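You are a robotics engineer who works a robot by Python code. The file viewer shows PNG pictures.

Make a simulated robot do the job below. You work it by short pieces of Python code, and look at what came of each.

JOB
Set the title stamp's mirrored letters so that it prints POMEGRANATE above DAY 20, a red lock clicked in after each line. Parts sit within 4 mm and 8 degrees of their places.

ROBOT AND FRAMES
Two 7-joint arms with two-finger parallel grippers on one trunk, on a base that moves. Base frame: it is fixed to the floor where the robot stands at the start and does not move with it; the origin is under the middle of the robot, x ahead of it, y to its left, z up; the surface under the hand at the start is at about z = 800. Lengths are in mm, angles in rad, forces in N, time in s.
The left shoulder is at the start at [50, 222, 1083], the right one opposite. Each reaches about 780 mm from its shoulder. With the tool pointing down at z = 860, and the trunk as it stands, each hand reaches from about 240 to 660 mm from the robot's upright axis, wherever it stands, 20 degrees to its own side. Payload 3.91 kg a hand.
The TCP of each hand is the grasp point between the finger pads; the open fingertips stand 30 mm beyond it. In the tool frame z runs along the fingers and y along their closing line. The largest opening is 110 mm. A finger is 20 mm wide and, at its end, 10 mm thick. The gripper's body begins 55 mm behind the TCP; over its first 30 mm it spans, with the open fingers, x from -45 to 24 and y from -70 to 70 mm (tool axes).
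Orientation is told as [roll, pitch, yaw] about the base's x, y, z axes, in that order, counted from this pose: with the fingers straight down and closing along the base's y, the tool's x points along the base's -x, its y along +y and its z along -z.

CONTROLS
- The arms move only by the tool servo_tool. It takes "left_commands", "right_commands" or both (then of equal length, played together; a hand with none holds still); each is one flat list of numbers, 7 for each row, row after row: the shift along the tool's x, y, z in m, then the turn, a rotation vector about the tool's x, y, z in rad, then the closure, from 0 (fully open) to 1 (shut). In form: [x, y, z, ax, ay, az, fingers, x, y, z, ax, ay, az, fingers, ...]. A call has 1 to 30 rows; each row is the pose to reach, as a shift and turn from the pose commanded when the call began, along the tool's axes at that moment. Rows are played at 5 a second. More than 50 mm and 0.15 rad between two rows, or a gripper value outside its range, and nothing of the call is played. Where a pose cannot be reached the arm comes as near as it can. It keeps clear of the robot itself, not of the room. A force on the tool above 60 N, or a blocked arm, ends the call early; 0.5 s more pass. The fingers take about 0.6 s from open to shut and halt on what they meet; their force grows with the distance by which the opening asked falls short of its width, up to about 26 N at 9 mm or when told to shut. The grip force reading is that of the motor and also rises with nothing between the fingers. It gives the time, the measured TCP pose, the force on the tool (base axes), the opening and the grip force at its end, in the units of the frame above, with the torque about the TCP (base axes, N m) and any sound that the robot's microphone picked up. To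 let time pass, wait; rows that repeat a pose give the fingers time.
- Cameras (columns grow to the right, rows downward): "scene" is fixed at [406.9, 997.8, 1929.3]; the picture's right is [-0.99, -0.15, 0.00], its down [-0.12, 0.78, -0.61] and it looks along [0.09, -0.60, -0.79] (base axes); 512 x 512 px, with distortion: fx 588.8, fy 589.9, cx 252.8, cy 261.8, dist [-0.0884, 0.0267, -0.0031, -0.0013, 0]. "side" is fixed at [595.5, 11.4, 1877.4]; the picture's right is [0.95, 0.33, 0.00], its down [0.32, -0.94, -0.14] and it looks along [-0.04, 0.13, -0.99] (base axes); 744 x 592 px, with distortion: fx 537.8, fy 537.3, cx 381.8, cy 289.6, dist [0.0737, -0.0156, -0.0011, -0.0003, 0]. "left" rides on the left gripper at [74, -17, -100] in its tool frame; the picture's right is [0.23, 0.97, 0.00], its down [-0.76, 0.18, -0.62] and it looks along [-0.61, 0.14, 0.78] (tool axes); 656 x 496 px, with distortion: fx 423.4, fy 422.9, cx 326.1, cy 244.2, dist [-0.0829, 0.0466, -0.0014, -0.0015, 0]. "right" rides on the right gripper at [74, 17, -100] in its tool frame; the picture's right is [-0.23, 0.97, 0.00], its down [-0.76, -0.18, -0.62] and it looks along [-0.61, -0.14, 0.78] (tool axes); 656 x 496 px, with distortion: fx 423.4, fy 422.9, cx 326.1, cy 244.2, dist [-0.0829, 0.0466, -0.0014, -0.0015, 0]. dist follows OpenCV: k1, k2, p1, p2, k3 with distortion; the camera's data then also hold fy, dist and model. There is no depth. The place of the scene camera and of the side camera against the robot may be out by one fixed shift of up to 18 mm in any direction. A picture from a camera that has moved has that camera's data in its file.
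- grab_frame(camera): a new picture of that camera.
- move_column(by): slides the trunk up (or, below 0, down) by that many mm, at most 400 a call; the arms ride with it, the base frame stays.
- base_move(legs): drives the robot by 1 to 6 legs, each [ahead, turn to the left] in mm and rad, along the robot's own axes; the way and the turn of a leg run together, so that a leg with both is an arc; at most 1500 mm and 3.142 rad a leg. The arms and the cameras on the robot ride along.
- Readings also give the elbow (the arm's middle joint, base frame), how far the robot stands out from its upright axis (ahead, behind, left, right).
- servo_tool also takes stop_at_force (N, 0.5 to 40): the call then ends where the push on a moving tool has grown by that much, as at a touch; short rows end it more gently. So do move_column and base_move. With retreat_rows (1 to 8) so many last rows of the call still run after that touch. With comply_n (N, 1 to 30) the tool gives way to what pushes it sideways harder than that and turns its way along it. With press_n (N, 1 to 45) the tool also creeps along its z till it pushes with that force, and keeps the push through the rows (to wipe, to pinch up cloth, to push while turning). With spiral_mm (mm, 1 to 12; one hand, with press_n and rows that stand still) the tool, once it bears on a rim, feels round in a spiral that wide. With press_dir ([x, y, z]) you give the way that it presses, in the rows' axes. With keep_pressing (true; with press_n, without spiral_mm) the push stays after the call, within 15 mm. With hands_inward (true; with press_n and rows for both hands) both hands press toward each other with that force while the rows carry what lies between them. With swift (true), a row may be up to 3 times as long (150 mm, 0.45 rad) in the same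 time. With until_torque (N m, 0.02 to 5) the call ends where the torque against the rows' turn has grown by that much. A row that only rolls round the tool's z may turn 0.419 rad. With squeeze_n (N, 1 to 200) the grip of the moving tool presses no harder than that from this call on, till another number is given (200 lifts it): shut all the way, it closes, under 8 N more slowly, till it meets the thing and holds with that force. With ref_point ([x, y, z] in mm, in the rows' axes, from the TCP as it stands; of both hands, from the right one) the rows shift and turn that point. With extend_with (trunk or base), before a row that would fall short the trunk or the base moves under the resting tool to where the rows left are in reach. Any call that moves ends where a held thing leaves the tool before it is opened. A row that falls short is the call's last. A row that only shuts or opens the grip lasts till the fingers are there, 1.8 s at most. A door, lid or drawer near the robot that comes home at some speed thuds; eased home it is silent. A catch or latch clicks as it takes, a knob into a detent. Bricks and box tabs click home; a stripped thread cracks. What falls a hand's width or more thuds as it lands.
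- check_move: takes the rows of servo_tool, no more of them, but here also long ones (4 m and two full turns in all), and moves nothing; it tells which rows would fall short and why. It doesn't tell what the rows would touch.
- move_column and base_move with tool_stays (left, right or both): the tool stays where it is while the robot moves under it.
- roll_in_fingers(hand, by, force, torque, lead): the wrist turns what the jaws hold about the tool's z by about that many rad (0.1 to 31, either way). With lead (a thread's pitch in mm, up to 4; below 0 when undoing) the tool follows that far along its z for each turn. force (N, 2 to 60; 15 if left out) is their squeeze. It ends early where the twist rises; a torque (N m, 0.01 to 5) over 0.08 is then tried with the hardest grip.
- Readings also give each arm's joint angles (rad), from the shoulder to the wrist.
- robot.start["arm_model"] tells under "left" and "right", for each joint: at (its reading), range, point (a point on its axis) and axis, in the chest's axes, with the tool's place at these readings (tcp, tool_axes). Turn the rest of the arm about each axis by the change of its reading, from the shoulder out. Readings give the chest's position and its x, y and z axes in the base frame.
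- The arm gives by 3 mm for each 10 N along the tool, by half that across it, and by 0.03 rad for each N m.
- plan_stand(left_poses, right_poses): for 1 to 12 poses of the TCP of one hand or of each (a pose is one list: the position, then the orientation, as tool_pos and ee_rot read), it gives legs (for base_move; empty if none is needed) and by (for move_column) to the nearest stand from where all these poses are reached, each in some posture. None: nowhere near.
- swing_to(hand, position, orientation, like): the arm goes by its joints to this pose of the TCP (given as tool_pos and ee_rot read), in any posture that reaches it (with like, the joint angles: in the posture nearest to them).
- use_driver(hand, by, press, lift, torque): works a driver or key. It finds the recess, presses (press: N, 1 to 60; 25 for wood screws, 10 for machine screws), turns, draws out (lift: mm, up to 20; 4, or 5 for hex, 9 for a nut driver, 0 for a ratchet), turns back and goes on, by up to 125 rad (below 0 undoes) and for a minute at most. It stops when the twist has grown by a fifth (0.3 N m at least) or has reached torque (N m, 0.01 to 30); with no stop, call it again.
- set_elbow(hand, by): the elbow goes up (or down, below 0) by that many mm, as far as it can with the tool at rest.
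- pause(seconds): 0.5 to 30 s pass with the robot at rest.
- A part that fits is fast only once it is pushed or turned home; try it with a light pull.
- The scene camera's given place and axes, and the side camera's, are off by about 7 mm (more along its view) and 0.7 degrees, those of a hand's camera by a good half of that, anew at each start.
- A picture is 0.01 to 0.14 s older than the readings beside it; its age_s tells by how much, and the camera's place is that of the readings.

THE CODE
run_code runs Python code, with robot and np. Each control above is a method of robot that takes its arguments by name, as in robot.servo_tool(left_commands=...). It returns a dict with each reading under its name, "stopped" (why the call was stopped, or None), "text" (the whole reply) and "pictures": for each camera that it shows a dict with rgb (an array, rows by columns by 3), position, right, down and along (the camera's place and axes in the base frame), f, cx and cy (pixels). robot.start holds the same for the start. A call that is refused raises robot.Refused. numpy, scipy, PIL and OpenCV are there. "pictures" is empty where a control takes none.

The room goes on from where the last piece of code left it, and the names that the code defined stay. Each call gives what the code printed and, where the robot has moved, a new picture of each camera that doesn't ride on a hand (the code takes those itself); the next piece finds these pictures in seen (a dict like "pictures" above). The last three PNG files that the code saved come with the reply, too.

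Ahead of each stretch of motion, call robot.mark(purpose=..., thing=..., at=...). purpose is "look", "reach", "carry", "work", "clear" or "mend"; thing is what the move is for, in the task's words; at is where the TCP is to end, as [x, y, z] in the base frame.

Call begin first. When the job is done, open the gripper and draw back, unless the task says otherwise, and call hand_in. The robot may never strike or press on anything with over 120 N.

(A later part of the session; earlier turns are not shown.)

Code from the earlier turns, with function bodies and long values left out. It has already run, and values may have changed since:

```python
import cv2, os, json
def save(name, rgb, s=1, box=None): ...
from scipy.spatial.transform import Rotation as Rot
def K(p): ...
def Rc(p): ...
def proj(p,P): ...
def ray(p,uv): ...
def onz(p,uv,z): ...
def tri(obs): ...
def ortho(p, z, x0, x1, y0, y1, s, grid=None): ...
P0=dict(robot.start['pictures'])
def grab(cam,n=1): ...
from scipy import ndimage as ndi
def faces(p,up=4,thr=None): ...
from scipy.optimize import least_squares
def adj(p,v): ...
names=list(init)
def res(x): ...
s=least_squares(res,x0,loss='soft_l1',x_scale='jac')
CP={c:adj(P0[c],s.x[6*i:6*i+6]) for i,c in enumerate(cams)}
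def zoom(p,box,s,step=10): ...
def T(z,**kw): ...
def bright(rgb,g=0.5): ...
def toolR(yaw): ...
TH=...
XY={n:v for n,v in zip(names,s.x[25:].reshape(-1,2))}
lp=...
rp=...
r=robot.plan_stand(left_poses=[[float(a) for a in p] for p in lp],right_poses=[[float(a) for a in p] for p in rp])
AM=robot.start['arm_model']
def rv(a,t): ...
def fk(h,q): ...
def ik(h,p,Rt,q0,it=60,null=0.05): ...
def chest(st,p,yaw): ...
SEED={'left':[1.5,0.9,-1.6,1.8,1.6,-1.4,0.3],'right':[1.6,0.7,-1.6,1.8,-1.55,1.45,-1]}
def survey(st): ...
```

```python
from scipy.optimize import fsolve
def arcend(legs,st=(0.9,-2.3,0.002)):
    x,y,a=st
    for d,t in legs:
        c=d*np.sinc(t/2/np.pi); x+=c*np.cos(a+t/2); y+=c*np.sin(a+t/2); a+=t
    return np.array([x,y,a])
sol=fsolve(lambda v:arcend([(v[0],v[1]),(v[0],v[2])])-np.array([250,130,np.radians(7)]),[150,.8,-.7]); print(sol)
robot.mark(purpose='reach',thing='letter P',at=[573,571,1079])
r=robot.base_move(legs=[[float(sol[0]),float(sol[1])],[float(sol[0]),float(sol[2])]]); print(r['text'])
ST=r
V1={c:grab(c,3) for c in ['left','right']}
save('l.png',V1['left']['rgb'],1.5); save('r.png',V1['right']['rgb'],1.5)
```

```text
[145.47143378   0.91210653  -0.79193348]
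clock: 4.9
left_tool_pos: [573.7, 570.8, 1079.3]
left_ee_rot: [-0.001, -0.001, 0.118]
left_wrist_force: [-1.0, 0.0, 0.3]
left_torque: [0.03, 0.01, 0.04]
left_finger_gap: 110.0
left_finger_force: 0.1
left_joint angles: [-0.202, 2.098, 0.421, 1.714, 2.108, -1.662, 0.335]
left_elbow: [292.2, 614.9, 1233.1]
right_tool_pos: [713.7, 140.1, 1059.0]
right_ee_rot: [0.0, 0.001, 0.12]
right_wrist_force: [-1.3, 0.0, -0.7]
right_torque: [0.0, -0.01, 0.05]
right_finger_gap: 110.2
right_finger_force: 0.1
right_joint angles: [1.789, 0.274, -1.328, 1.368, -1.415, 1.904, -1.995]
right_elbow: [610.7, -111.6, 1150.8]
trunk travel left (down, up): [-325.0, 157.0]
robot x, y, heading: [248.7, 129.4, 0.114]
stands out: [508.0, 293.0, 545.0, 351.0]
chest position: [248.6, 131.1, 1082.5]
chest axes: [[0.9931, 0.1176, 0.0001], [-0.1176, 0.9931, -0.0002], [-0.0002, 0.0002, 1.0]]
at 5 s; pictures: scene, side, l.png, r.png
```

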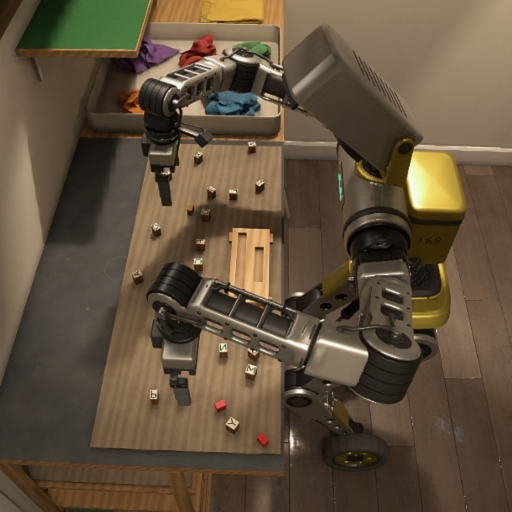

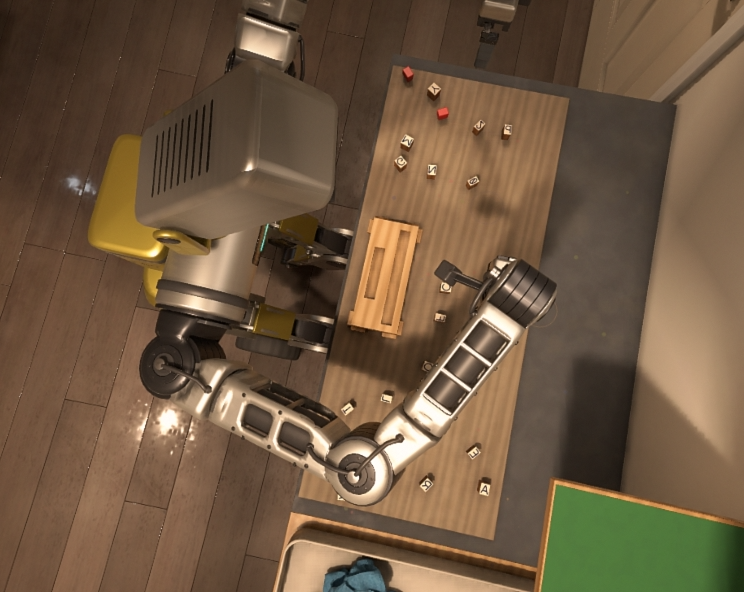

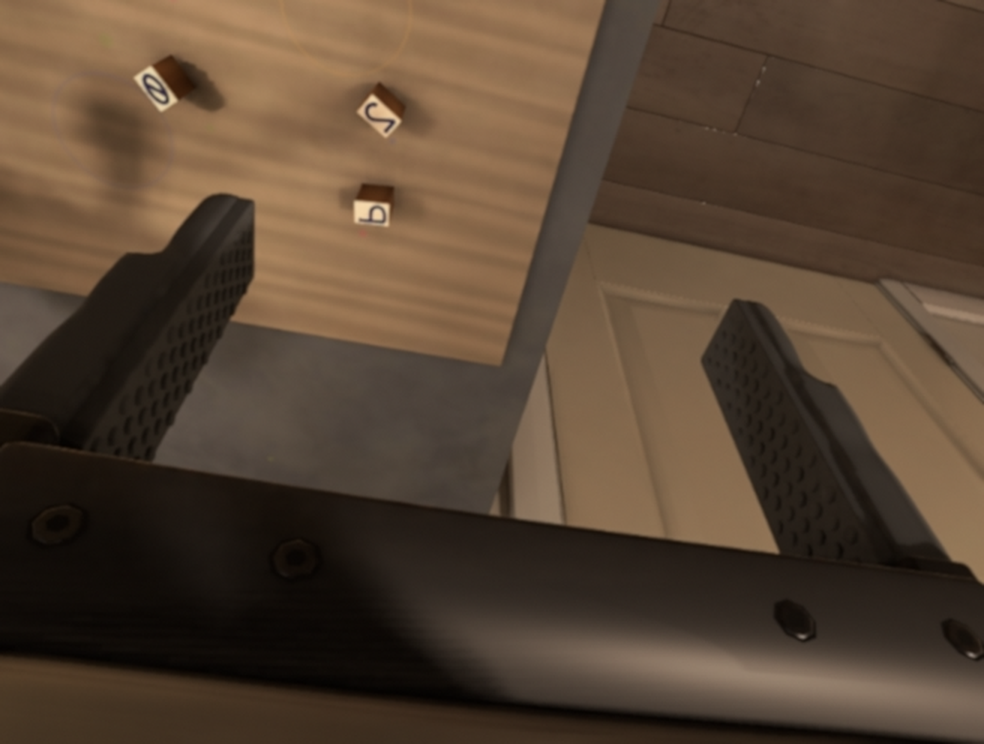

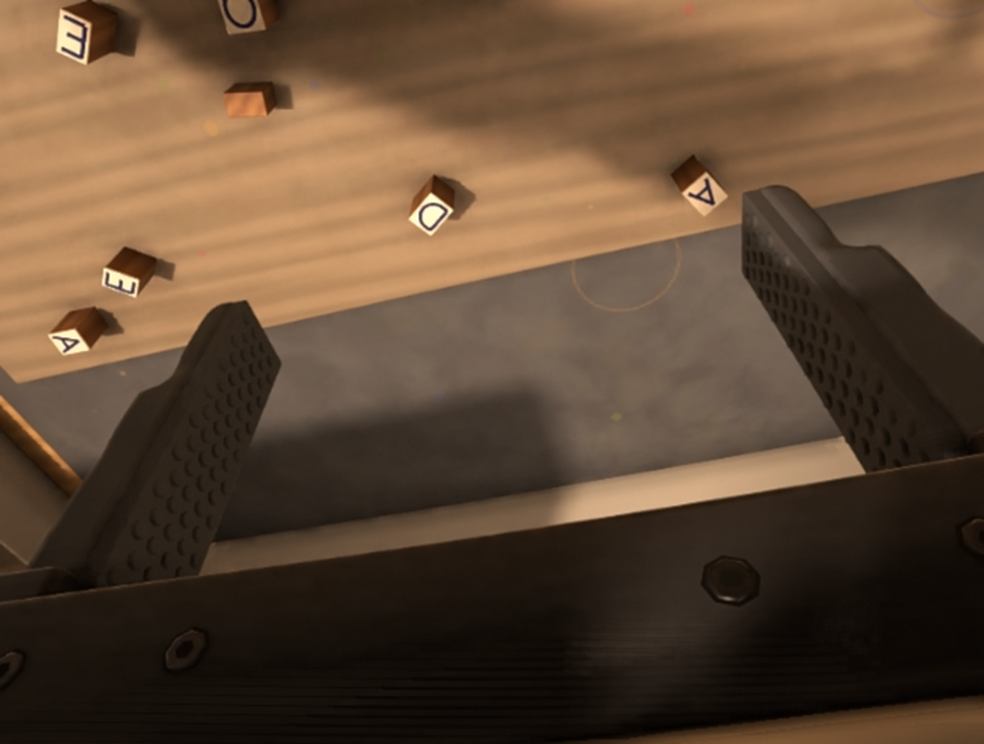

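```python
def pose(r,h):
    return np.array(r[h+'_tool_pos'],float), Rot.from_euler('xyz',r[h+'_ee_rot']).as_matrix()@np.diag([-1.,1,-1])
def fkbase(r,h):
    x,Rm,_,_=fk(h,r[h+'_joint angles']); C=np.array(r['chest axes']).T
    return np.array(r['chest position'])+C@x, C@Rm
for rr,V in ((robot.start,P0),(ST,V1)):
    for h in ('left','right'):
        p,Rt=pose(rr,h); c=V[h]
        print(h,(Rt.T@(c['position']-p)).round(1),(Rc(c)@Rt).round(4).tolist(),'fk-read',(fkbase(rr,h)[0]-p).round(1))
def rows_from(p0,R0,poses):
    out=[]
    for p,Rm,g in poses:
        out+=list(R0.T@(p-p0)/1000)+list(Rot.from_matrix(R0.T@Rm).as_rotvec())+[g]
    return [float(v) for v in out]
p0,R0=pose(ST,'left')
way=[(np.array([673,534,900.]),toolR(np.radians(10)),.7),(np.array([673,534,858.]),toolR(np.radians(10)),.7),(np.array([673,534,920.]),toolR(np.radians(10)),.7),(np.array([600,300,920.]),toolR(np.radians(-40)),.7),(np.array([568,97,910.]),toolR(np.radians(-83)),.7)]
print(robot.check_move(left_commands=rows_from(p0,R0,way))['text'])
```

```text
left [  72.5  -17.8 -101.6] [[0.2271, 0.9738, 0.001], [-0.7604, 0.1779, -0.6247], [-0.6086, 0.1412, 0.7809]] fk-read [1.6 0.1 0.2]
right [  73.9   17.4 -100.4] [[-0.2283, 0.9735, 0.0], [-0.7601, -0.1782, -0.6248], [-0.6083, -0.1426, 0.7807]] fk-read [ 1.2 -0.4 -0.3]
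left [ 75.  -18.1 -99.8] [[0.2278, 0.9737, -0.0013], [-0.7635, 0.1778, -0.6208], [-0.6043, 0.1423, 0.784]] fk-read [ 0.6 -0.3 -0.5]
right [  75.3   19.1 -101.1] [[-0.2294, 0.9733, -0.0007], [-0.7606, -0.1798, -0.6238], [-0.6073, -0.1425, 0.7816]] fk-read [ 0.4  0.7 -1.4]
left hand would fall short: row 5 (row 5: joint 1, 2 at its end (1 is at the shoulder); short by 177.0 mm and 0.646 rad; another posture of the arm reaches the last pose; with extend_with the robot looks for a place from which the rows are in reach)
at 5 s; pictures: scene, side
```

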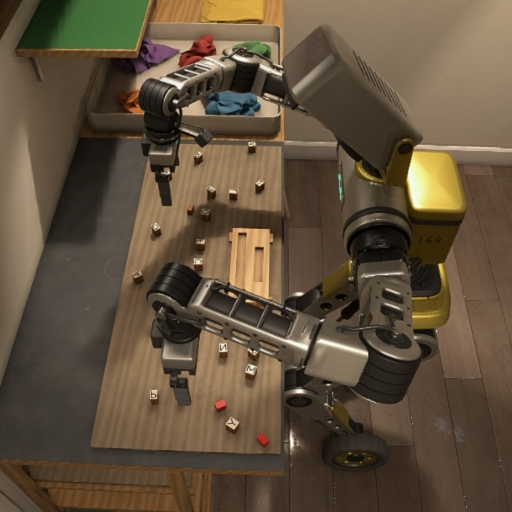

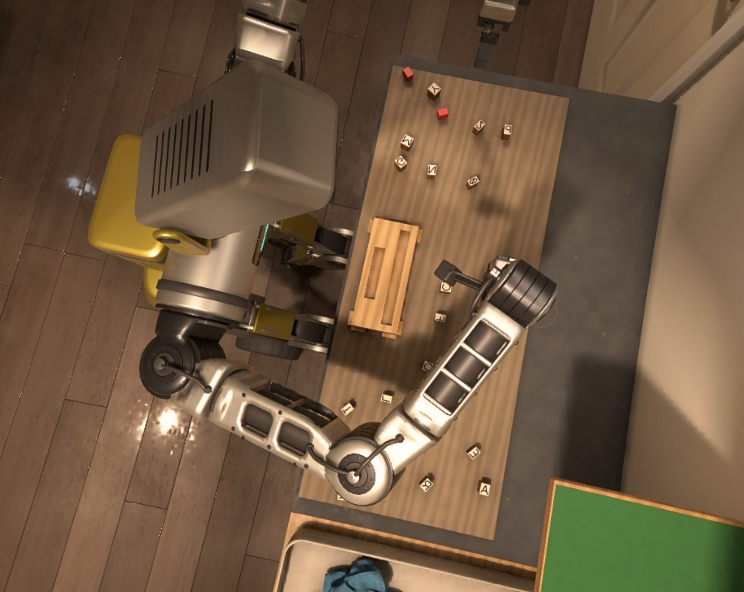

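```python
STAND=(248.6,131.1,0.118,1082.5)
def tobase(x): return rv([0,0,1],STAND[2])@x+np.array([STAND[0],STAND[1],STAND[3]])
pp,Rt=chest(STAND,[673,534,935],np.radians(10))
qP,e,er,pts=ik('left',pp,Rt,[1.6,1.0,-1.6,1.6,1.7,-1.5,0.5]); print(qP.round(2),e,tobase(pts[3]))
q0=np.array(ST['left_joint angles'])
for t in np.linspace(0,1,9):
    x,Rm,pts,_=fk('left',q0+(qP-q0)*t); print(tobase(x).round(),Rm[:,2].round(2),tobase(pts[3]).round())
```

```text
[ 1.71  1.07 -1.63  1.58  1.64 -1.64  0.57] 5.684341886080802e-14 [ 400.23717167  626.16872682 1104.19786042]
[ 574.  571. 1079.] [ 0.  0. -1.] [ 291.  615. 1232.]
[ 549.  620. 1060.] [ 0.04 -0.06 -1.  ] [ 255.  631. 1202.]
[ 533.  646. 1026.] [ 0.06 -0.14 -0.99] [ 236.  643. 1163.]
[535. 651. 986.] [ 0.06 -0.22 -0.97] [ 236.  651. 1123.]
[552. 637. 950.] [ 0.05 -0.28 -0.96] [ 254.  655. 1088.]
[581. 610. 925.] [ 0.01 -0.3  -0.95] [ 286.  655. 1067.]
[614. 578. 914.] [-0.02 -0.26 -0.96] [ 325.  650. 1061.]
[645. 551. 918.] [-0.03 -0.16 -0.99] [ 366.  641. 1074.]
[673. 534. 935.] [ 0. -0. -1.] [ 400.  626. 1104.]
at 5 s; pictures: none, as the robot has not moved
```

```python
robot.mark(purpose='reach',thing='letter P',at=[673,534,858])
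r=robot.swing_to(hand='left',position=[673,534,938],orientation=[0,0,float(np.radians(10))],like=[float(v) for v in qP]); print(r['text']); ST=r
VIEWS=[]
def addview(h,tag,p=None,r=None,n=2):
    p=p or grab(h,n); r=r or ST
    v=dict(h=h,tag=tag,p=p,tool=pose(r,h),fk=fkbase(r,h),gap=r[h+'_finger_gap']); VIEWS.append(v); return v
for h in ('left','right'):
    addview(h,'start',P0[h],robot.start)
for h in ('left','right'):
    v=dict(h=h,tag='stand',p=V1[h]); VIEWS.append(v)
v=addview('left','overP'); save('l.png',v['p']['rgb'],2)
```

```text
clock: 8.9
left_tool_pos: [673.9, 534.0, 938.1]
left_ee_rot: [-0.003, 0.0, 0.176]
left_wrist_force: [0.1, -0.5, 0.9]
left_torque: [0.03, -0.03, -0.03]
left_finger_gap: 110.0
left_finger_force: 0.1
left_joint angles: [1.635, 1.07, -1.515, 1.58, 1.607, -1.681, 0.571]
left_elbow: [402.4, 625.4, 1095.0]
right_tool_pos: [714.2, 139.6, 1059.2]
right_ee_rot: [0.0, 0.001, 0.118]
right_wrist_force: [-0.4, -1.1, -0.1]
right_torque: [-0.02, 0.01, -0.02]
right_finger_gap: 110.2
right_finger_force: 0.1
right_joint angles: [1.789, 0.274, -1.328, 1.368, -1.415, 1.904, -1.995]
right_elbow: [612.3, -112.2, 1151.9]
trunk travel left (down, up): [-325.0, 157.0]
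robot x, y, heading: [248.9, 129.5, 0.112]
stands out: [516.0, 293.0, 535.0, 352.0]
chest position: [248.9, 131.0, 1083.0]
chest axes: [[0.9931, 0.1172, 0.0], [-0.1172, 0.9931, 0.0], [0.0, 0.0, 1.0]]
at 9 s; pictures: scene, side, l.png
```

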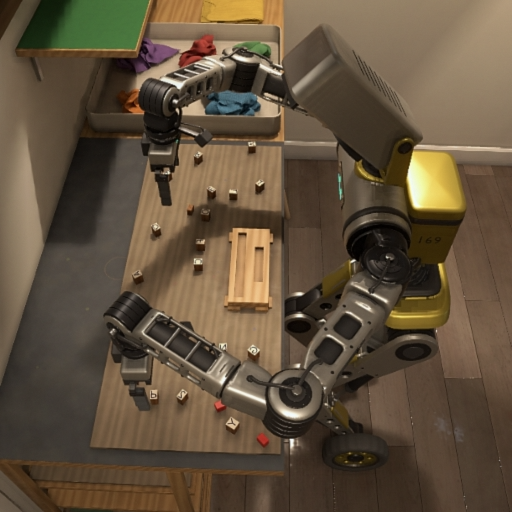

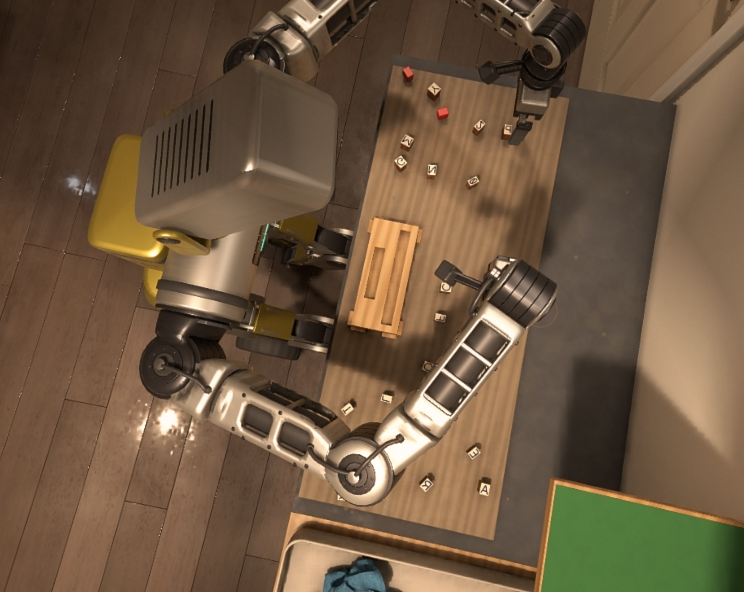

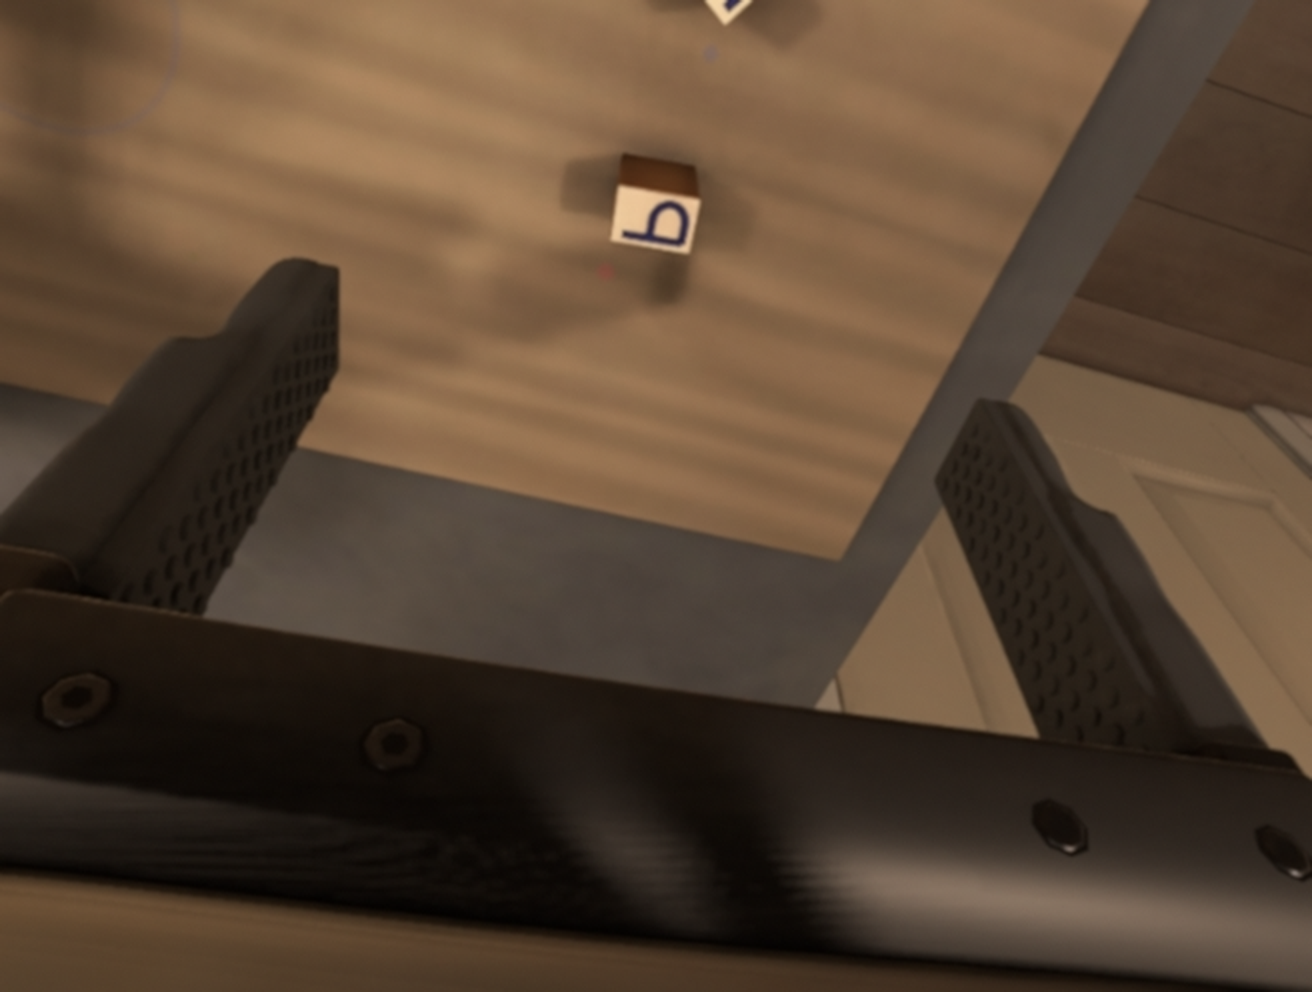

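```python
def unit(v): v=np.array(v,float); return v/np.linalg.norm(v)
HE0={}
for h,sg in (('left',-1),('right',1)):
    al=unit([-0.6072,-0.1422*sg,0.7817]); ri=unit([-0.228*sg,0.9737,0]); ri=unit(ri-al*(ri@al)); dn=np.cross(al,ri)
    HE0[h]=(np.array([74,17.3*sg,-100.3]),np.array([ri,dn,al]))
def camat(h,p,Rt,he=None,base=None):
    t,A=he or HE0[h]; q=dict(base or P0[h]); q['position']=p+Rt@t; B=A@Rt.T
    q['right'],q['down'],q['along']=B; return q
cl=camat('left',np.zeros(3),np.eye(3)); cr=camat('right',np.zeros(3),np.eye(3))
print(onz(cl,[(169.3,133.8),(169.3,182.8),(488.8,199.3),(467.3,240.8)],30).round(1))
def br(p,g=.6): q=dict(p); q['rgb']=bright(p['rgb'],g); return q
save('a.png',np.hstack([zoom(br(v['p']),(70,115,190,235),6),zoom(br(v['p']),(455,180,575,300),6)]))
save('b.png',np.hstack([zoom(br(V1['right']),(80,180,200,300),6),zoom(br(V1['right']),(480,110,600,230),6)]))
save('c.png',zoom(v['p'],(290,60,370,140),10))
```

```text
[[  6.3 -54.5  30. ]
 [-12.7 -54.3  30. ]
 [  7.   59.8  30. ]
 [-12.8  60.4  30. ]]
at 9 s; pictures: a.png, b.png, c.png
```

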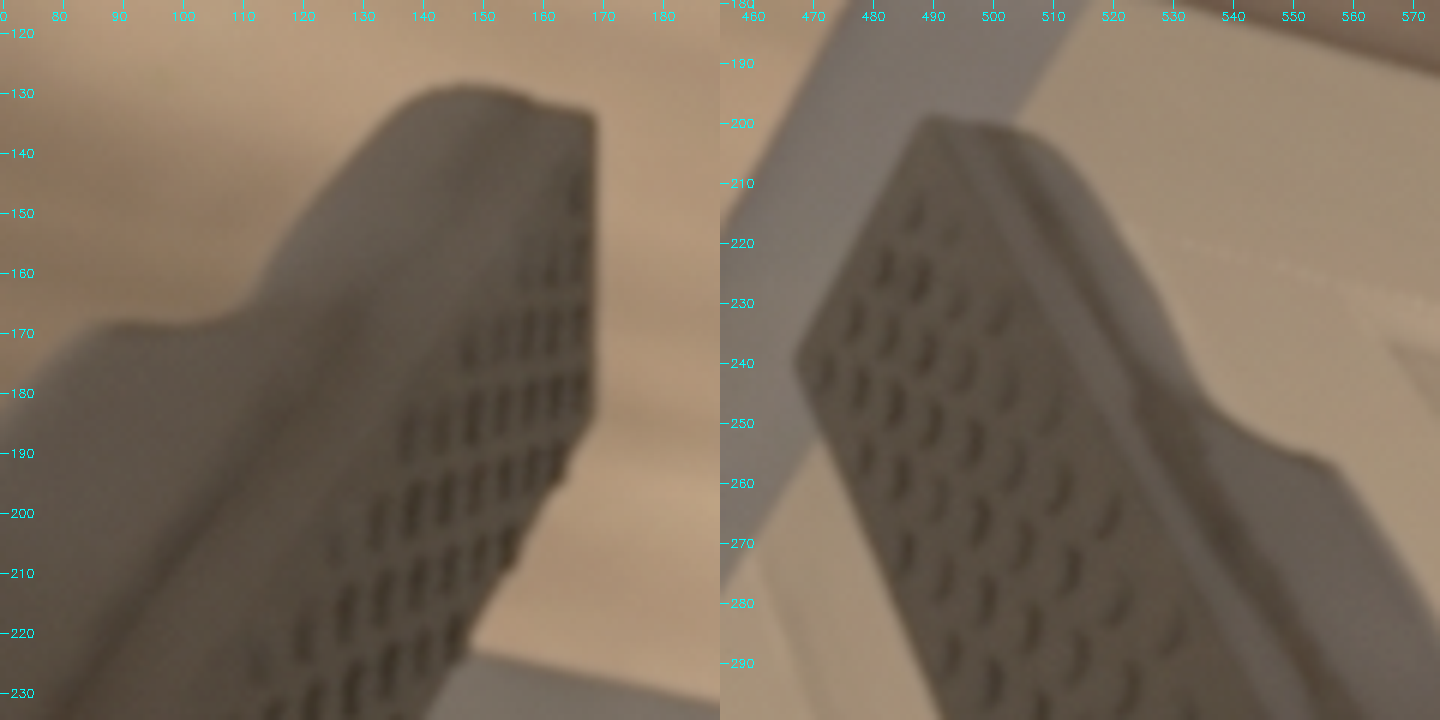

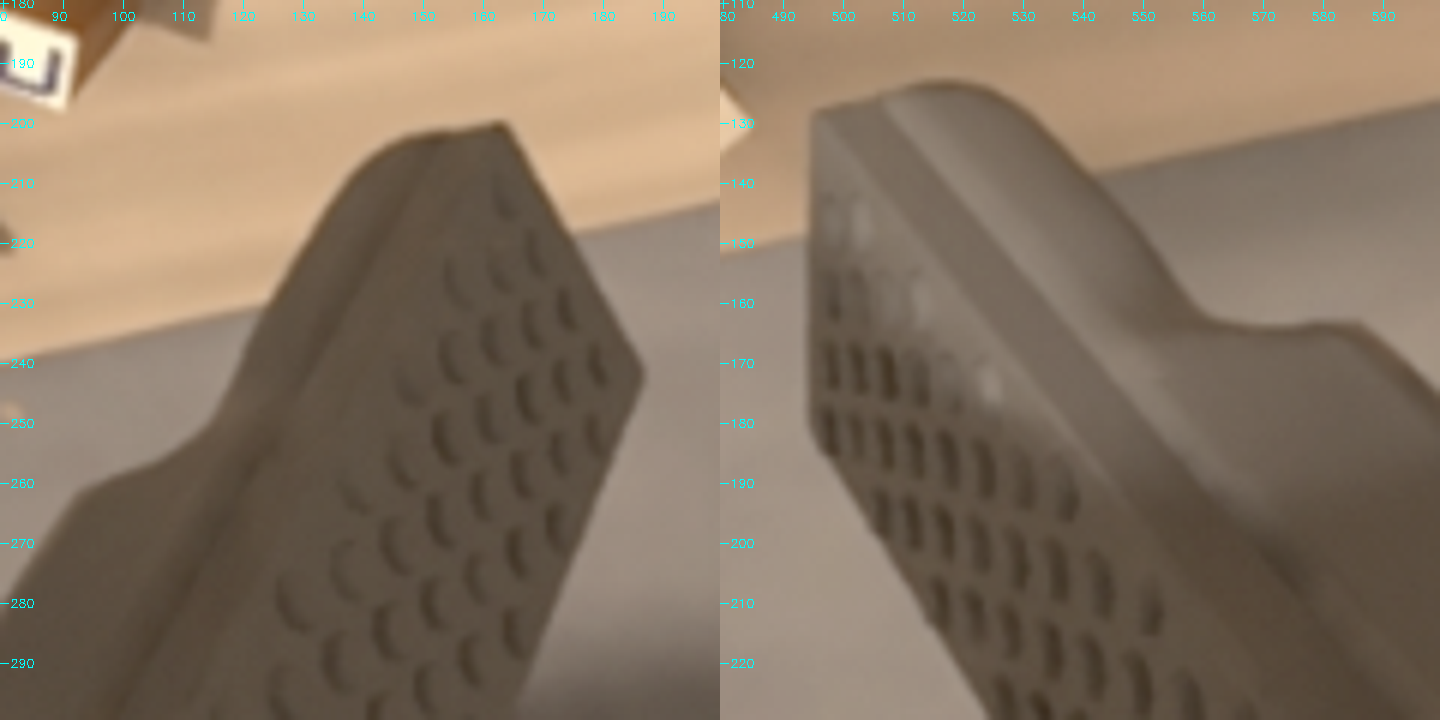

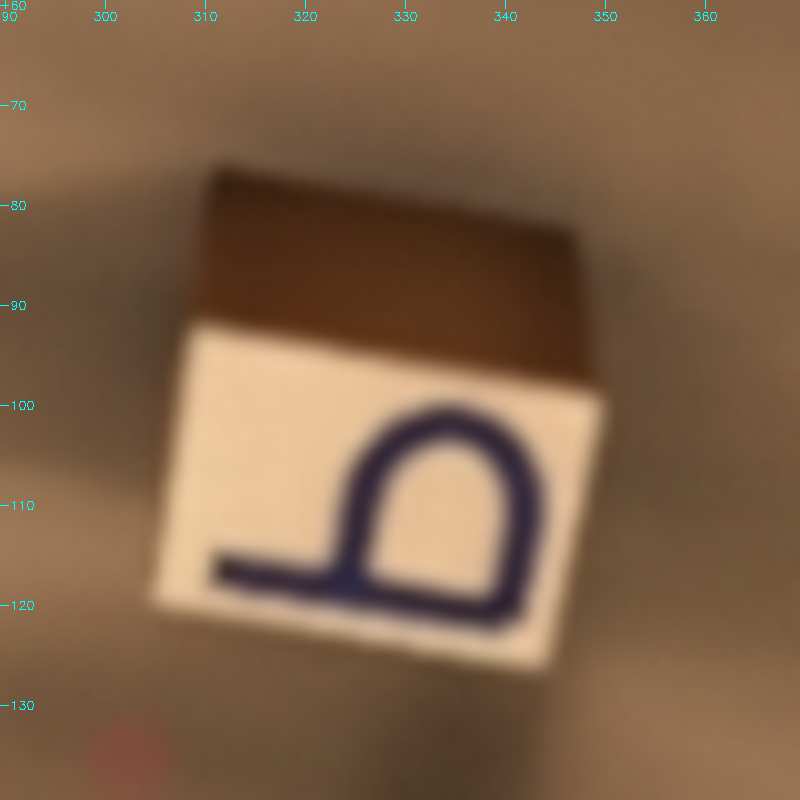

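```python
print(onz(cr,[(163.8,199.5),(187.3,242),(494.5,128),(494,182)],30).round(1))
from scipy.sparse import lil_matrix
def feat(p,kind):
    key='_f'+kind
    if key not in p:
        a=p['rgb'].astype(np.float32)
        p[key]={'top':a[...,2]-0.3*a[...,0],'lum':a.mean(2),'red':a[...,0]-1.6*a[...,1],'blue':a[...,2]}[kind]
    return p[key]
def edge(p,cam,A,B,I,kind,sign,rng=3.,parts=((.15,.5),(.5,.85)),minstr=4):
    # A,B: 3D ends; I: 3D point on the inside; sign: -1 if the feature falls outward
    f=feat(p,kind); out=[]
    for t0,t1 in parts:
        ts=np.linspace(t0,t1,9); P=A+ts[:,None]*(B-A); uv=proj(cam,P)
        if uv.min()<rng+2 or uv[:,0].max()>f.shape[1]-rng-3 or uv[:,1].max()>f.shape[0]-rng-3: continue
        d=unit(uv[-1]-uv[0]); n=np.array([-d[1],d[0]])
        if n@(proj(cam,I)-uv[4])>0: n=-n
        ss=np.arange(-rng-1.5,rng+1.51,.125); G=uv[:,None,:]+ss[None,:,None]*n
        pr=ndi.map_coordinates(f,[G[...,1],G[...,0]],order=3,prefilter=False).mean(0)
        g=np.gradient(pr,ss)*sign if sign else np.abs(np.gradient(pr,ss))
        w=np.where(np.abs(ss)<=rng,g*np.exp(-(ss/(1.5*rng))**2),-1e9); i=w.argmax()
        while 0<i<len(g)-1 and max(g[i-1],g[i+1])>g[i]: i+=1 if g[i+1]>g[i-1] else -1
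        if g[i]<minstr or abs(ss[i])>rng: continue
        lo=hi=i
        while lo>0 and g[lo-1]>.6*g[i] and g[lo-1]<=g[lo]: lo-=1
        while hi<len(g)-1 and g[hi+1]>.6*g[i] and g[hi+1]<=g[hi]: hi+=1
        ww=g[lo:hi+1]-.6*g[i]; sm=(ww*ss[lo:hi+1]).sum()/ww.sum()
        out.append(((t0+t1)/2,uv[4]+sm*n,n,g[i]))
    return out
def corners(x,y,th,w,b,z):
    u=np.array([np.cos(th),np.sin(th),0]); l=np.array([-np.sin(th),np.cos(th),0]); c=np.array([x,y,z])
    return np.array([c+u*b/2+l*w/2,c+u*b/2-l*w/2,c-u*b/2-l*w/2,c-u*b/2+l*w/2])
W0={'P':14.5,'O':17.5,'M':20,'E':14,'G':17.5,'R':16,'A':17,'N':17,'T':15,'D':16.5,'Y':17,'2':14,'0':14,'C':17,'F':13.5,'L':13,'S':11,'K':12}
TH.update(C=10,F=5,L=3)
def fit_top(p,cam,g,z,kind='top',free_size=False,rngs=(4,2.5,2),B=20.):
    g=np.array(g,float)  # x,y,th,w
    if len(g)==4: g=np.r_[g,B]
    for rng in rngs:
        C=corners(*g,z); E=[]
        for k in range(4):
            for t,uv,n,st in edge(p,cam,C[k],C[(k+1)%4],C.mean(0),kind,-1,rng): E.append((k,t,uv,n))
        if len(E)<5: return g,E,9
        def rs(v):
            gg=np.r_[v,g[len(v):]]; C=corners(*gg,z)
            return np.array([(proj(cam,C[k]+t*(C[(k+1)%4]-C[k]))-uv)@n for k,t,uv,n in E])
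        so=least_squares(rs,g[:5 if free_size else 3],loss='soft_l1',f_scale=.3); g[:len(so.x)]=so.x
    return g,E,np.sqrt(np.mean(so.fun**2))
def tile(p,cam,g,z,half=20,s=5,label='',draw=True):
    im=ortho(dict(cam,rgb=p['rgb']),z,g[0]-half,g[0]+half,g[1]-half,g[1]+half,s).copy()
    if draw:
        C=corners(*g[:4],g[4] if len(g)>4 else 20,z); px=np.c_[(g[1]+half-C[:,1])*s-.5,(g[0]+half-C[:,0])*s-.5]
        cv2.polylines(im,[(px*16).astype(np.int32)],True,(0,255,0),1,cv2.LINE_AA,4)
        a=(px[0]+px[1])/2; cv2.circle(im,tuple(int(k) for k in a+(a-px.mean(0))*.25),4,(0,255,255),-1)
    cv2.putText(im,label,(3,14),0,.45,(255,255,0),1); return im
def sheet(ts,n=7):
    while len(ts)%n: ts=ts+[np.zeros_like(ts[0])]
    return np.vstack([np.hstack(ts[i:i+n]) for i in range(0,len(ts),n)])
VIS={('left','start'):['P','2','0','N','M','G'],('right','start'):['T','L','E1','O','R','D'],('left','stand'):['P','2','0'],('right','stand'):['E1','D','A1','E2','A2'],('left','overP'):['P']}
ts=[]
for vw in VIEWS:
    p=vw['p']; cam=p
    f=faces(p); Wf=onz(cam,f,842)
    for n in VIS[(vw['h'],vw['tag'])]:
        d=np.linalg.norm(Wf[:,:2]-XY[n],axis=1); xy=Wf[d.argmin(),:2] if d.min()<6 else XY[n]
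        g,E,e=fit_top(p,cam,[*xy,np.radians(TH[n]),W0[n[0]]],842,free_size=True)
        print(vw['h'],vw['tag'],n,g[:2].round(1),round(np.degrees(g[2]),1),g[3:].round(2),len(E),round(e,2))
        vw.setdefault('tops',{})[n]=E
        ts.append(tile(p,cam,g,842,label=n+' '+vw['tag']))
save('a.png',sheet(ts))
```

```text
[[  6.7 -59.5  30. ]
 [-13.7 -59.5  30. ]
 [  7.6  58.5  30. ]
 [-13.2  58.5  30. ]]
left start P [669.2 533.3] 106.6 [11.77 20.18] 8 0.07
left start 2 [616.3 524.2] -113.9 [14.09 21.64] 8 0.08
left start 0 [640.8 411.5] 46.1 [14.03 21.37] 8 0.11
left start N [554.6 405.7] 105.6 [13.53 19.7 ] 8 0.07
left start M [489.9 446.6] -98.2 [18.86 20.09] 8 0.9
left start G [493.  401.4] -32.0 [17.39 20.55] 8 0.07
right start T [553.9 -89.9] -122.9 [14.65 19.96] 8 0.02
right start L [616.1 -47.5] 4.9 [12.75 20.5 ] 8 0.05
right start E1 [672.1 -45. ] -32.9 [13.99 16.9 ] 8 0.03
right start O [671.3  34.3] -0.0 [17.66 20.93] 8 0.03
right start R [ 735.5 -167.8] 65.6 [12.37 20.03] 8 0.08
right start D [778.5 101. ] -46.5 [13.03 20.54] 8 0.05
left stand P [670.3 533.7] 104.0 [14.7  19.99] 8 0.02
left stand 2 [615.5 524.4] -114.7 [13.05 19.84] 8 0.03
left stand 0 [639.9 412.5] 46.8 [12.88 19.49] 8 0.02
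right stand E1 [673.2 -47.7] -34.0 [13.37 20.13] 8 0.03
right stand D [780.7 102.2] -46.9 [15.71 20.25] 8 0.05
right stand A1 [784.8 249.3] 41.0 [16.16 19.99] 8 0.01
right stand E2 [801.4 -87.9] 57.2 [14.39 20.18] 8 0.05
right stand A2 [ 839.1 -142.1] 95.7 [16.77 20.57] 8 0.01
left overP P [674.  533.7] 103.2 [13.86 19.48] 8 0.06
Traceback (most recent call last):
  File "code16", line 69, in <module>
    save('a.png',sheet(ts))
                 ~~~~~^^^^
  File "code16", line 57, in sheet
    return np.vstack([np.hstack(ts[i:i+n]) for i in range(0,len(ts),n)])
                      ~~~~~~~~~^^^^^^^^^^^
ValueError: all the input array dimensions except for the concatenation axis must match exactly, but along dimension 0, the array at index 0 has size 200 and the array at index 5 has size 199
at 9 s; pictures: none, as the robot has not moved
```

```python
def sheet(ts,n=7):
    ts=[cv2.resize(t,(ts[0].shape[1],ts[0].shape[0])) for t in ts]
    while len(ts)%n: ts=ts+[np.zeros_like(ts[0])]
    return np.vstack([np.hstack(ts[i:i+n]) for i in range(0,len(ts),n)])
save('a.png',sheet(ts))
```

```text
at 9 s; pictures: a.png
```

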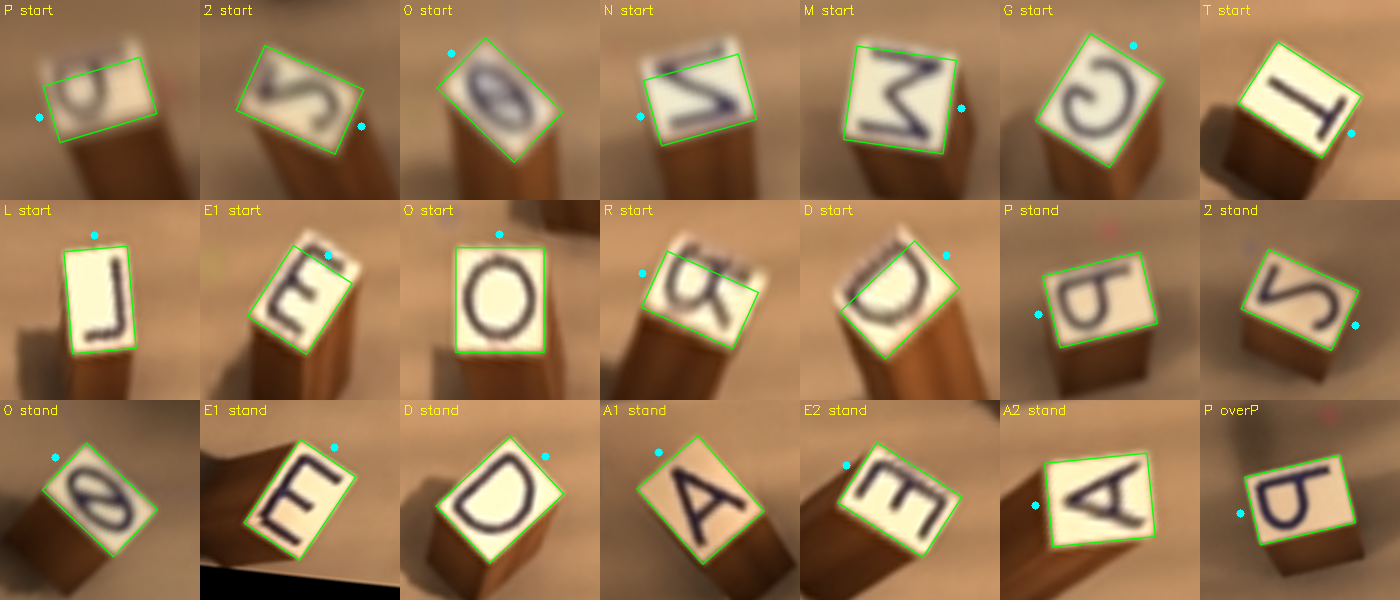

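```python
TH.update(P=103.5,E1=146,D=133,E2=57,R=64,T=-123,A1=41,A2=95.7,G=-32,M=-98,N=103,O=0,**{'2':-114.5,'0':46.5})
W0.update(P=14.3,E=13.7,G=17.3,R=15.5,A=16.3,N=16,T=14.6,D=15.7,Y=16.3,**{'2':13.2,'0':13.2})
def meanpose(vw):
    t,A=HE0[vw['h']]; c=vw['p']; Rt=Rc(c).T@A; U,_,Vt=np.linalg.svd(Rt); Rt=U@Vt
    ps=[c['position']-Rt@t]; Rs=[Rt]
    if 'tool' in vw: ps+=[vw['tool'][0]]; Rs+=[vw['tool'][1]]
    if 'fk' in vw: ps+=[vw['fk'][0]]; Rs+=[vw['fk'][1]]
    return np.mean(ps,0),Rot.from_matrix(np.array(Rs)).mean().as_matrix()
PAR={}; PRI={}
def setp(k,v,sig=None): PAR[k]=np.array(v,float); PRI[k]=(np.array(v,float),np.broadcast_to(np.array(sig if sig is not None else 1e3,float),np.shape(v)).copy())
for h in ('left','right'): setp('he'+h,np.zeros(6),[2.5,2.5,3.5,.005,.005,.005]); setp('bias'+h,[0.],.3)
for c in ('side','scene'): setp('cam'+c,np.zeros(6),[10,10,12,.01,.01,.01]); setp('bias'+c,[0.],.3)
setp('z',[842,812],[10,10]); setp('B',[20.],[.5]); setp('fing',[10,55,27],[1,1,4])
for n in TH:
    setp('L'+n,[*XY[n],np.radians(TH[n])],[20,20,.5])
for k in W0: setp('w'+k,[W0[k]],[2.])
setp('stamp',[535.5,175.3,np.radians(7.1)],[20,20,.2])
# top z, floor z, outer half length, outer half height, slot centre offset, slot width, slot1 length, slot2 length
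setp('sd',[838,828.5,109,44,18,20.7,189,103.5],[5,5,5,5,3,2,5,5])
def HE(h,P=None):
    v=(P or PAR)['he'+h]; t,A=HE0[h]
    return t+A.T@v[:3], Rot.from_rotvec(v[3:]).as_matrix()@A
def viewpose(vw,P=None):
    P=P or PAR; p,Rt=vw['mp']; d=P['v%d'%vw['id']]
    return p+d[:3],Rot.from_rotvec(d[3:]).as_matrix()@Rt
def viewcam(vw,P=None):
    P=P or PAR
    if vw['h'] in ('side','scene'): return adj(vw['c0'],P['cam'+vw['h']])
    return camat(vw['h'],*viewpose(vw,P),he=HE(vw['h'],P),base=vw['c0'])
def reg(vw):
    vw['id']=[i for i,a in enumerate(VIEWS) if a is vw][0]; vw['c0']={k:vw['p'][k] for k in ('position','right','down','along','f','fy','cx','cy','dist')}
    if vw['h'] in HE0:
        vw['mp']=meanpose(vw); setp('v%d'%vw['id'],np.zeros(6),[.5,.5,.5,.0015,.0015,.0015])
    vw['E']=[]
def s2b(st,u,l,z):  # stamp coordinates: u = letters' up, l = along the line in reading order
    c,s_=np.cos(st[2]),np.sin(st[2]); return np.array([st[0]+c*u-s_*l,st[1]+s_*u+c*l,z])
def seg(key,P):
    if key[0]=='top':
        n,k=key[1:]; C=corners(*P['L'+n],P['w'+n[0]][0],P['B'][0],P['z'][0]); return C[k],C[(k+1)%4],C.mean(0)
    if key[0]=='bot':
        n,k=key[1:]; C=corners(*P['L'+n],P['w'+n[0]][0],P['B'][0],P['z'][1]); return C[k],C[(k+1)%4],C.mean(0)+[0,0,15]
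    if key[0] in('st','fl'):
        i,k=key[1:3]; zt,zf,hl,hh,o,sw,l1,l2=P['sd']; st=P[key[3] if len(key)>3 else 'stamp']
        u,b,w=[(0,2*hh,2*hl),(o,sw,l1),(-o,sw,l2)][i]; c=s2b(st,u,0,0)
        C=corners(c[0],c[1],st[2],w,b,zt if key[0]=='st' else zf); return C[k],C[(k+1)%4],C.mean(0)
FING={'left':[((1,-1),(169.3,133.4)),((-1,-1),(169.0,183.5)),((1,1),(488.8,198.5)),((-1,1),(466.5,240.3))],'right':[((1,-1),(163.8,199.3)),((-1,-1),(187.3,242)),((1,1),(494.5,128)),((-1,1),(494,182))]}
def viewres(vw,P):
    if not vw['E']: return np.zeros(0)
    cam=viewcam(vw,P); cache={}; X=[]
    for key,t,uv,n,sg in vw['E']:
        if key not in cache: cache[key]=seg(key,P)
        A,B,_=cache[key]; X.append(A+t*(B-A))
    U=proj(cam,np.array(X)); b=P['bias'+vw['h']][0]
    return np.array([((u-e[2])@e[3]+(b if e[0][0]=='top' else 0))/e[4] for u,e in zip(U,vw['E'])])
def fingres(P):
    r=[]; f=P['fing']
    for h in FING:
        cam=camat(h,np.zeros(3),np.eye(3),he=HE(h,P))
        for (a,b),uv in FING[h]: r+=list((proj(cam,np.array([a*f[0],b*f[1],f[2]]))-uv)/.7)
    return np.array(r)
def deps(vw):
    d={'z','B','bias'+vw['h']}|({'cam'+vw['h']} if vw['h'] in('side','scene') else {'he'+vw['h'],'v%d'%vw['id']})
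    for e in vw['E']:
        k=e[0]; d|={'L'+k[1],'w'+k[1][0]} if k[0] in('top','bot') else {'sd',k[3] if len(k)>3 else 'stamp'}
    return d
EXTRA=[(fingres,{'heleft','heright','fing'})]
def solve(views,keys=None,it=6,extra=True):
    blocks=[((lambda P,vw=vw:viewres(vw,P)),deps(vw)) for vw in views if vw['E']]+(EXTRA if extra else [])
    allk=set().union(*[b[1] for b in blocks]); keys=[k for k in PAR if k in allk and (keys is None or k in keys)]
    off=dict(zip(keys,np.cumsum([0]+[len(PAR[k]) for k in keys]))); N=sum(len(PAR[k]) for k in keys)
    for _ in range(it):
        H=np.zeros((N,N)); g=np.zeros(N)
        for k in keys:
            i=off[k]+np.arange(len(PAR[k])); H[i,i]+=1/PRI[k][1]**2; g[i]+=(PAR[k]-PRI[k][0])/PRI[k][1]**2
        for f,d in blocks:
            r0=f(PAR); cols=[]; J=[]
            for k in keys:
                if k not in d: continue
                for j in range(len(PAR[k])):
                    P=dict(PAR); P[k]=PAR[k].copy(); P[k][j]+=1e-4; J.append((f(P)-r0)/1e-4); cols.append(off[k]+j)
            if not cols: continue
            J=np.array(J).T; w=1/(1+(r0/2)**2)
            H[np.ix_(cols,cols)]+=J.T@(J*w[:,None]); g[cols]+=J.T@(w*r0)
        dx=-np.linalg.solve(H,g)
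        for k in keys: PAR[k]=PAR[k]+dx[off[k]:off[k]+len(PAR[k])]
    sd=np.sqrt(np.diag(np.linalg.inv(H))); return {k:sd[off[k]:off[k]+len(PAR[k])] for k in keys}
def meas_letters(vw,ns,rng=3,sig=.2,bottom=True):
    cam=viewcam(vw); vw['E']=[e for e in vw['E'] if not(e[0][0] in('top','bot') and e[0][1] in ns)]
    for n in ns:
        for k in range(4):
            A,B,I=seg(('top',n,k),PAR); out=unit((A+B)/2-I); facing=out@(cam['position']-(A+B)/2)
            pxmm=np.linalg.norm(proj(cam,(A+B)/2+out)-proj(cam,(A+B)/2))
            sg=sig*(1 if pxmm>1.4 else 2 if pxmm>1 else 4)
            for t,uv,nn,st in edge(vw['p'],cam,A,B,I,'top',-1,rng): vw['E'].append((('top',n,k),t,uv,nn,sg))
            if bottom and vw['h'] in HE0:
                A2,B2,I2=seg(('bot',n,k),PAR)
                if facing>0 and np.linalg.norm(proj(cam,(A2+B2)/2)-proj(cam,(A+B)/2))>10 and facing>30:
                    for t,uv,nn,st in edge(vw['p'],cam,A2,B2,(A+B)/2,'blue',1,rng,minstr=2.5): vw['E'].append((('bot',n,k),t,uv,nn,.6))
def overlay(vw,s=2,box=None):
    box=box or (0,0,vw['p']['rgb'].shape[1],vw['p']['rgb'].shape[0]); im=zoom(br(vw['p'],.8),box,s,50).copy(); rr=viewres(vw,PAR)
    for e,r_ in zip(vw['E'],rr):
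        c=(e[2]-box[:2]+.5)*s-.5; cv2.circle(im,tuple(int(round(a)) for a in c),2,(0,255,0) if abs(r_)<2.5 else (255,0,255),-1)
    return im
for c in ('side','scene'): VIEWS.append(dict(h=c,tag='start',p=P0[c]))
for vw in VIEWS: reg(vw)
PAR['camside']=s.x[0:6].copy(); PAR['camscene']=s.x[6:12].copy()
for c in('side','scene'): VIS[(c,'start')]=[n for n in TH if n[0] not in 'KS']
for rng in (4,3,2):
    for vw in VIEWS: meas_letters(vw,VIS[(vw['h'],vw['tag'])],rng if vw['h'] in HE0 else 1.5)
    sd=solve(VIEWS,it=4)
def show(keys):
    for k in keys: print(k,PAR[k].round(4 if k[:2] in('he','ca') or k[0]=='v' else 2),sd.get(k,np.zeros(1)).round(3))
show([k for k in PAR if k[0] not in 'Lw']); print({k:round(PAR[k][0],2) for k in PAR if k[0]=='w'}); print(fingres(PAR).round(1))
print({k[1:]:(PAR[k][:2].round(1).tolist(),round(np.degrees(PAR[k][2]),1)) for k in PAR if k[0]=='L'})
print([round(float(np.median(np.abs(viewres(vw,PAR)))),2) for vw in VIEWS])
```

```text
heleft [-1.3377e+00  1.5210e-01 -2.0094e+00  9.0000e-04  3.7000e-03 -2.9000e-03] [0.405 1.217 1.761 0.002 0.002 0.002]
biasleft [0.32] [0.115]
heright [-8.9610e-01 -2.0670e-01  3.0967e+00  1.4000e-03 -3.3000e-03 -5.5000e-03] [3.690e-01 1.217e+00 1.723e+00 2.000e-03 2.000e-03 1.000e-03]
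biasright [0.3] [0.103]
camside [-3.6992e+00  1.4050e+00 -8.3883e+00 -1.2000e-03  2.5000e-03  2.5000e-03] [5.689e+00 4.139e+00 2.780e+00 4.000e-03 5.000e-03 1.000e-03]
biasside [0.27] [0.076]
camscene [-6.9150e-01  3.0833e+00 -7.7153e+00 -3.6000e-03  8.4000e-03  8.7000e-03] [4.387e+00 2.560e+00 5.055e+00 3.000e-03 4.000e-03 2.000e-03]
biasscene [0.22] [0.072]
z [840.57 814.26] [2.047 2.082]
B [19.46] [0.162]
fing [ 9.63 55.26 24.15] [0.156 0.702 2.05 ]
stamp [5.355e+02 1.753e+02 1.200e-01] [0.]
sd [838.  828.5 109.   44.   18.   20.7 189.  103.5] [0.]
v0 [-0.1349 -0.0941 -0.1611 -0.0002  0.0006 -0.0005] [0.448 0.436 0.472 0.001 0.001 0.001]
v1 [-0.0347  0.2113  0.0433  0.001  -0.      0.    ] [0.457 0.453 0.466 0.001 0.001 0.001]
v2 [ 5.632e-01  3.749e-01  4.601e-01  4.000e-04 -1.400e-03  5.000e-04] [0.413 0.404 0.456 0.001 0.001 0.001]
v3 [ 3.279e-01 -3.103e-01 -2.952e-01 -4.000e-04 -4.000e-04 -2.000e-04] [0.433 0.422 0.447 0.001 0.001 0.001]
v4 [-7.021e-01 -1.800e-01 -2.120e-02 -2.000e-04  8.000e-04  0.000e+00] [0.416 0.409 0.466 0.001 0.001 0.001]
{'wP': np.float64(13.72), 'wO': np.float64(17.13), 'wM': np.float64(20.02), 'wE': np.float64(12.95), 'wG': np.float64(16.87), 'wR': np.float64(11.5), 'wA': np.float64(15.82), 'wN': np.float64(16.53), 'wT': np.float64(14.02), 'wD': np.float64(15.14), 'wY': np.float64(17.25), 'w2': np.float64(12.69), 'w0': np.float64(12.56), 'wC': np.float64(16.78), 'wF': np.float64(12.94), 'wL': np.float64(12.18), 'wS': np.float64(11.0), 'wK': np.float64(12.0)}
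[ 0.1 -0.8  0.3  0.5 -0.2  0.3 -0.6 -0.1 -0.5 -0.   0.   0.1  0.1  0.6
  0.3 -0.9]
{'P': ([673.0, 531.5], np.float64(103.1)), '2': ([617.4, 522.3], np.float64(-114.7)), '0': ([641.6, 409.0], np.float64(46.7)), 'N': ([557.4, 404.0], np.float64(103.3)), 'Y': ([507.5, 565.0], np.float64(-24.2)), 'M': ([491.1, 444.7], np.float64(-100.1)), 'G': ([492.8, 399.5], np.float64(-32.6)), 'K1': ([540.0, 529.0], np.float64(30.0)), 'K2': ([445.0, 587.0], np.float64(-50.0)), 'A1': ([787.5, 249.1], np.float64(40.9)), 'D': ([782.6, 102.4], np.float64(132.6)), 'O': ([673.5, 34.5], np.float64(-0.6)), 'E1': ([675.2, -45.9], np.float64(145.9)), 'E2': ([802.3, -86.0], np.float64(57.1)), 'T': ([555.4, -89.1], np.float64(-123.4)), 'R': ([735.8, -167.1], np.float64(64.9)), 'A2': ([839.4, -139.7], np.float64(95.5)), 'A3': ([600.0, -235.2], np.float64(14.3)), 'S': ([716.0, 20.0], np.float64(88.0)), 'C': ([657.7, 189.8], np.float64(9.6)), 'F': ([665.6, 130.7], np.float64(6.6)), 'L': ([617.9, -47.0], np.float64(4.4))}
[0.28, 0.16, 0.23, 0.2, 0.25, 0.14, 0.18]
at 9 s; pictures: none, as the robot has not moved
```

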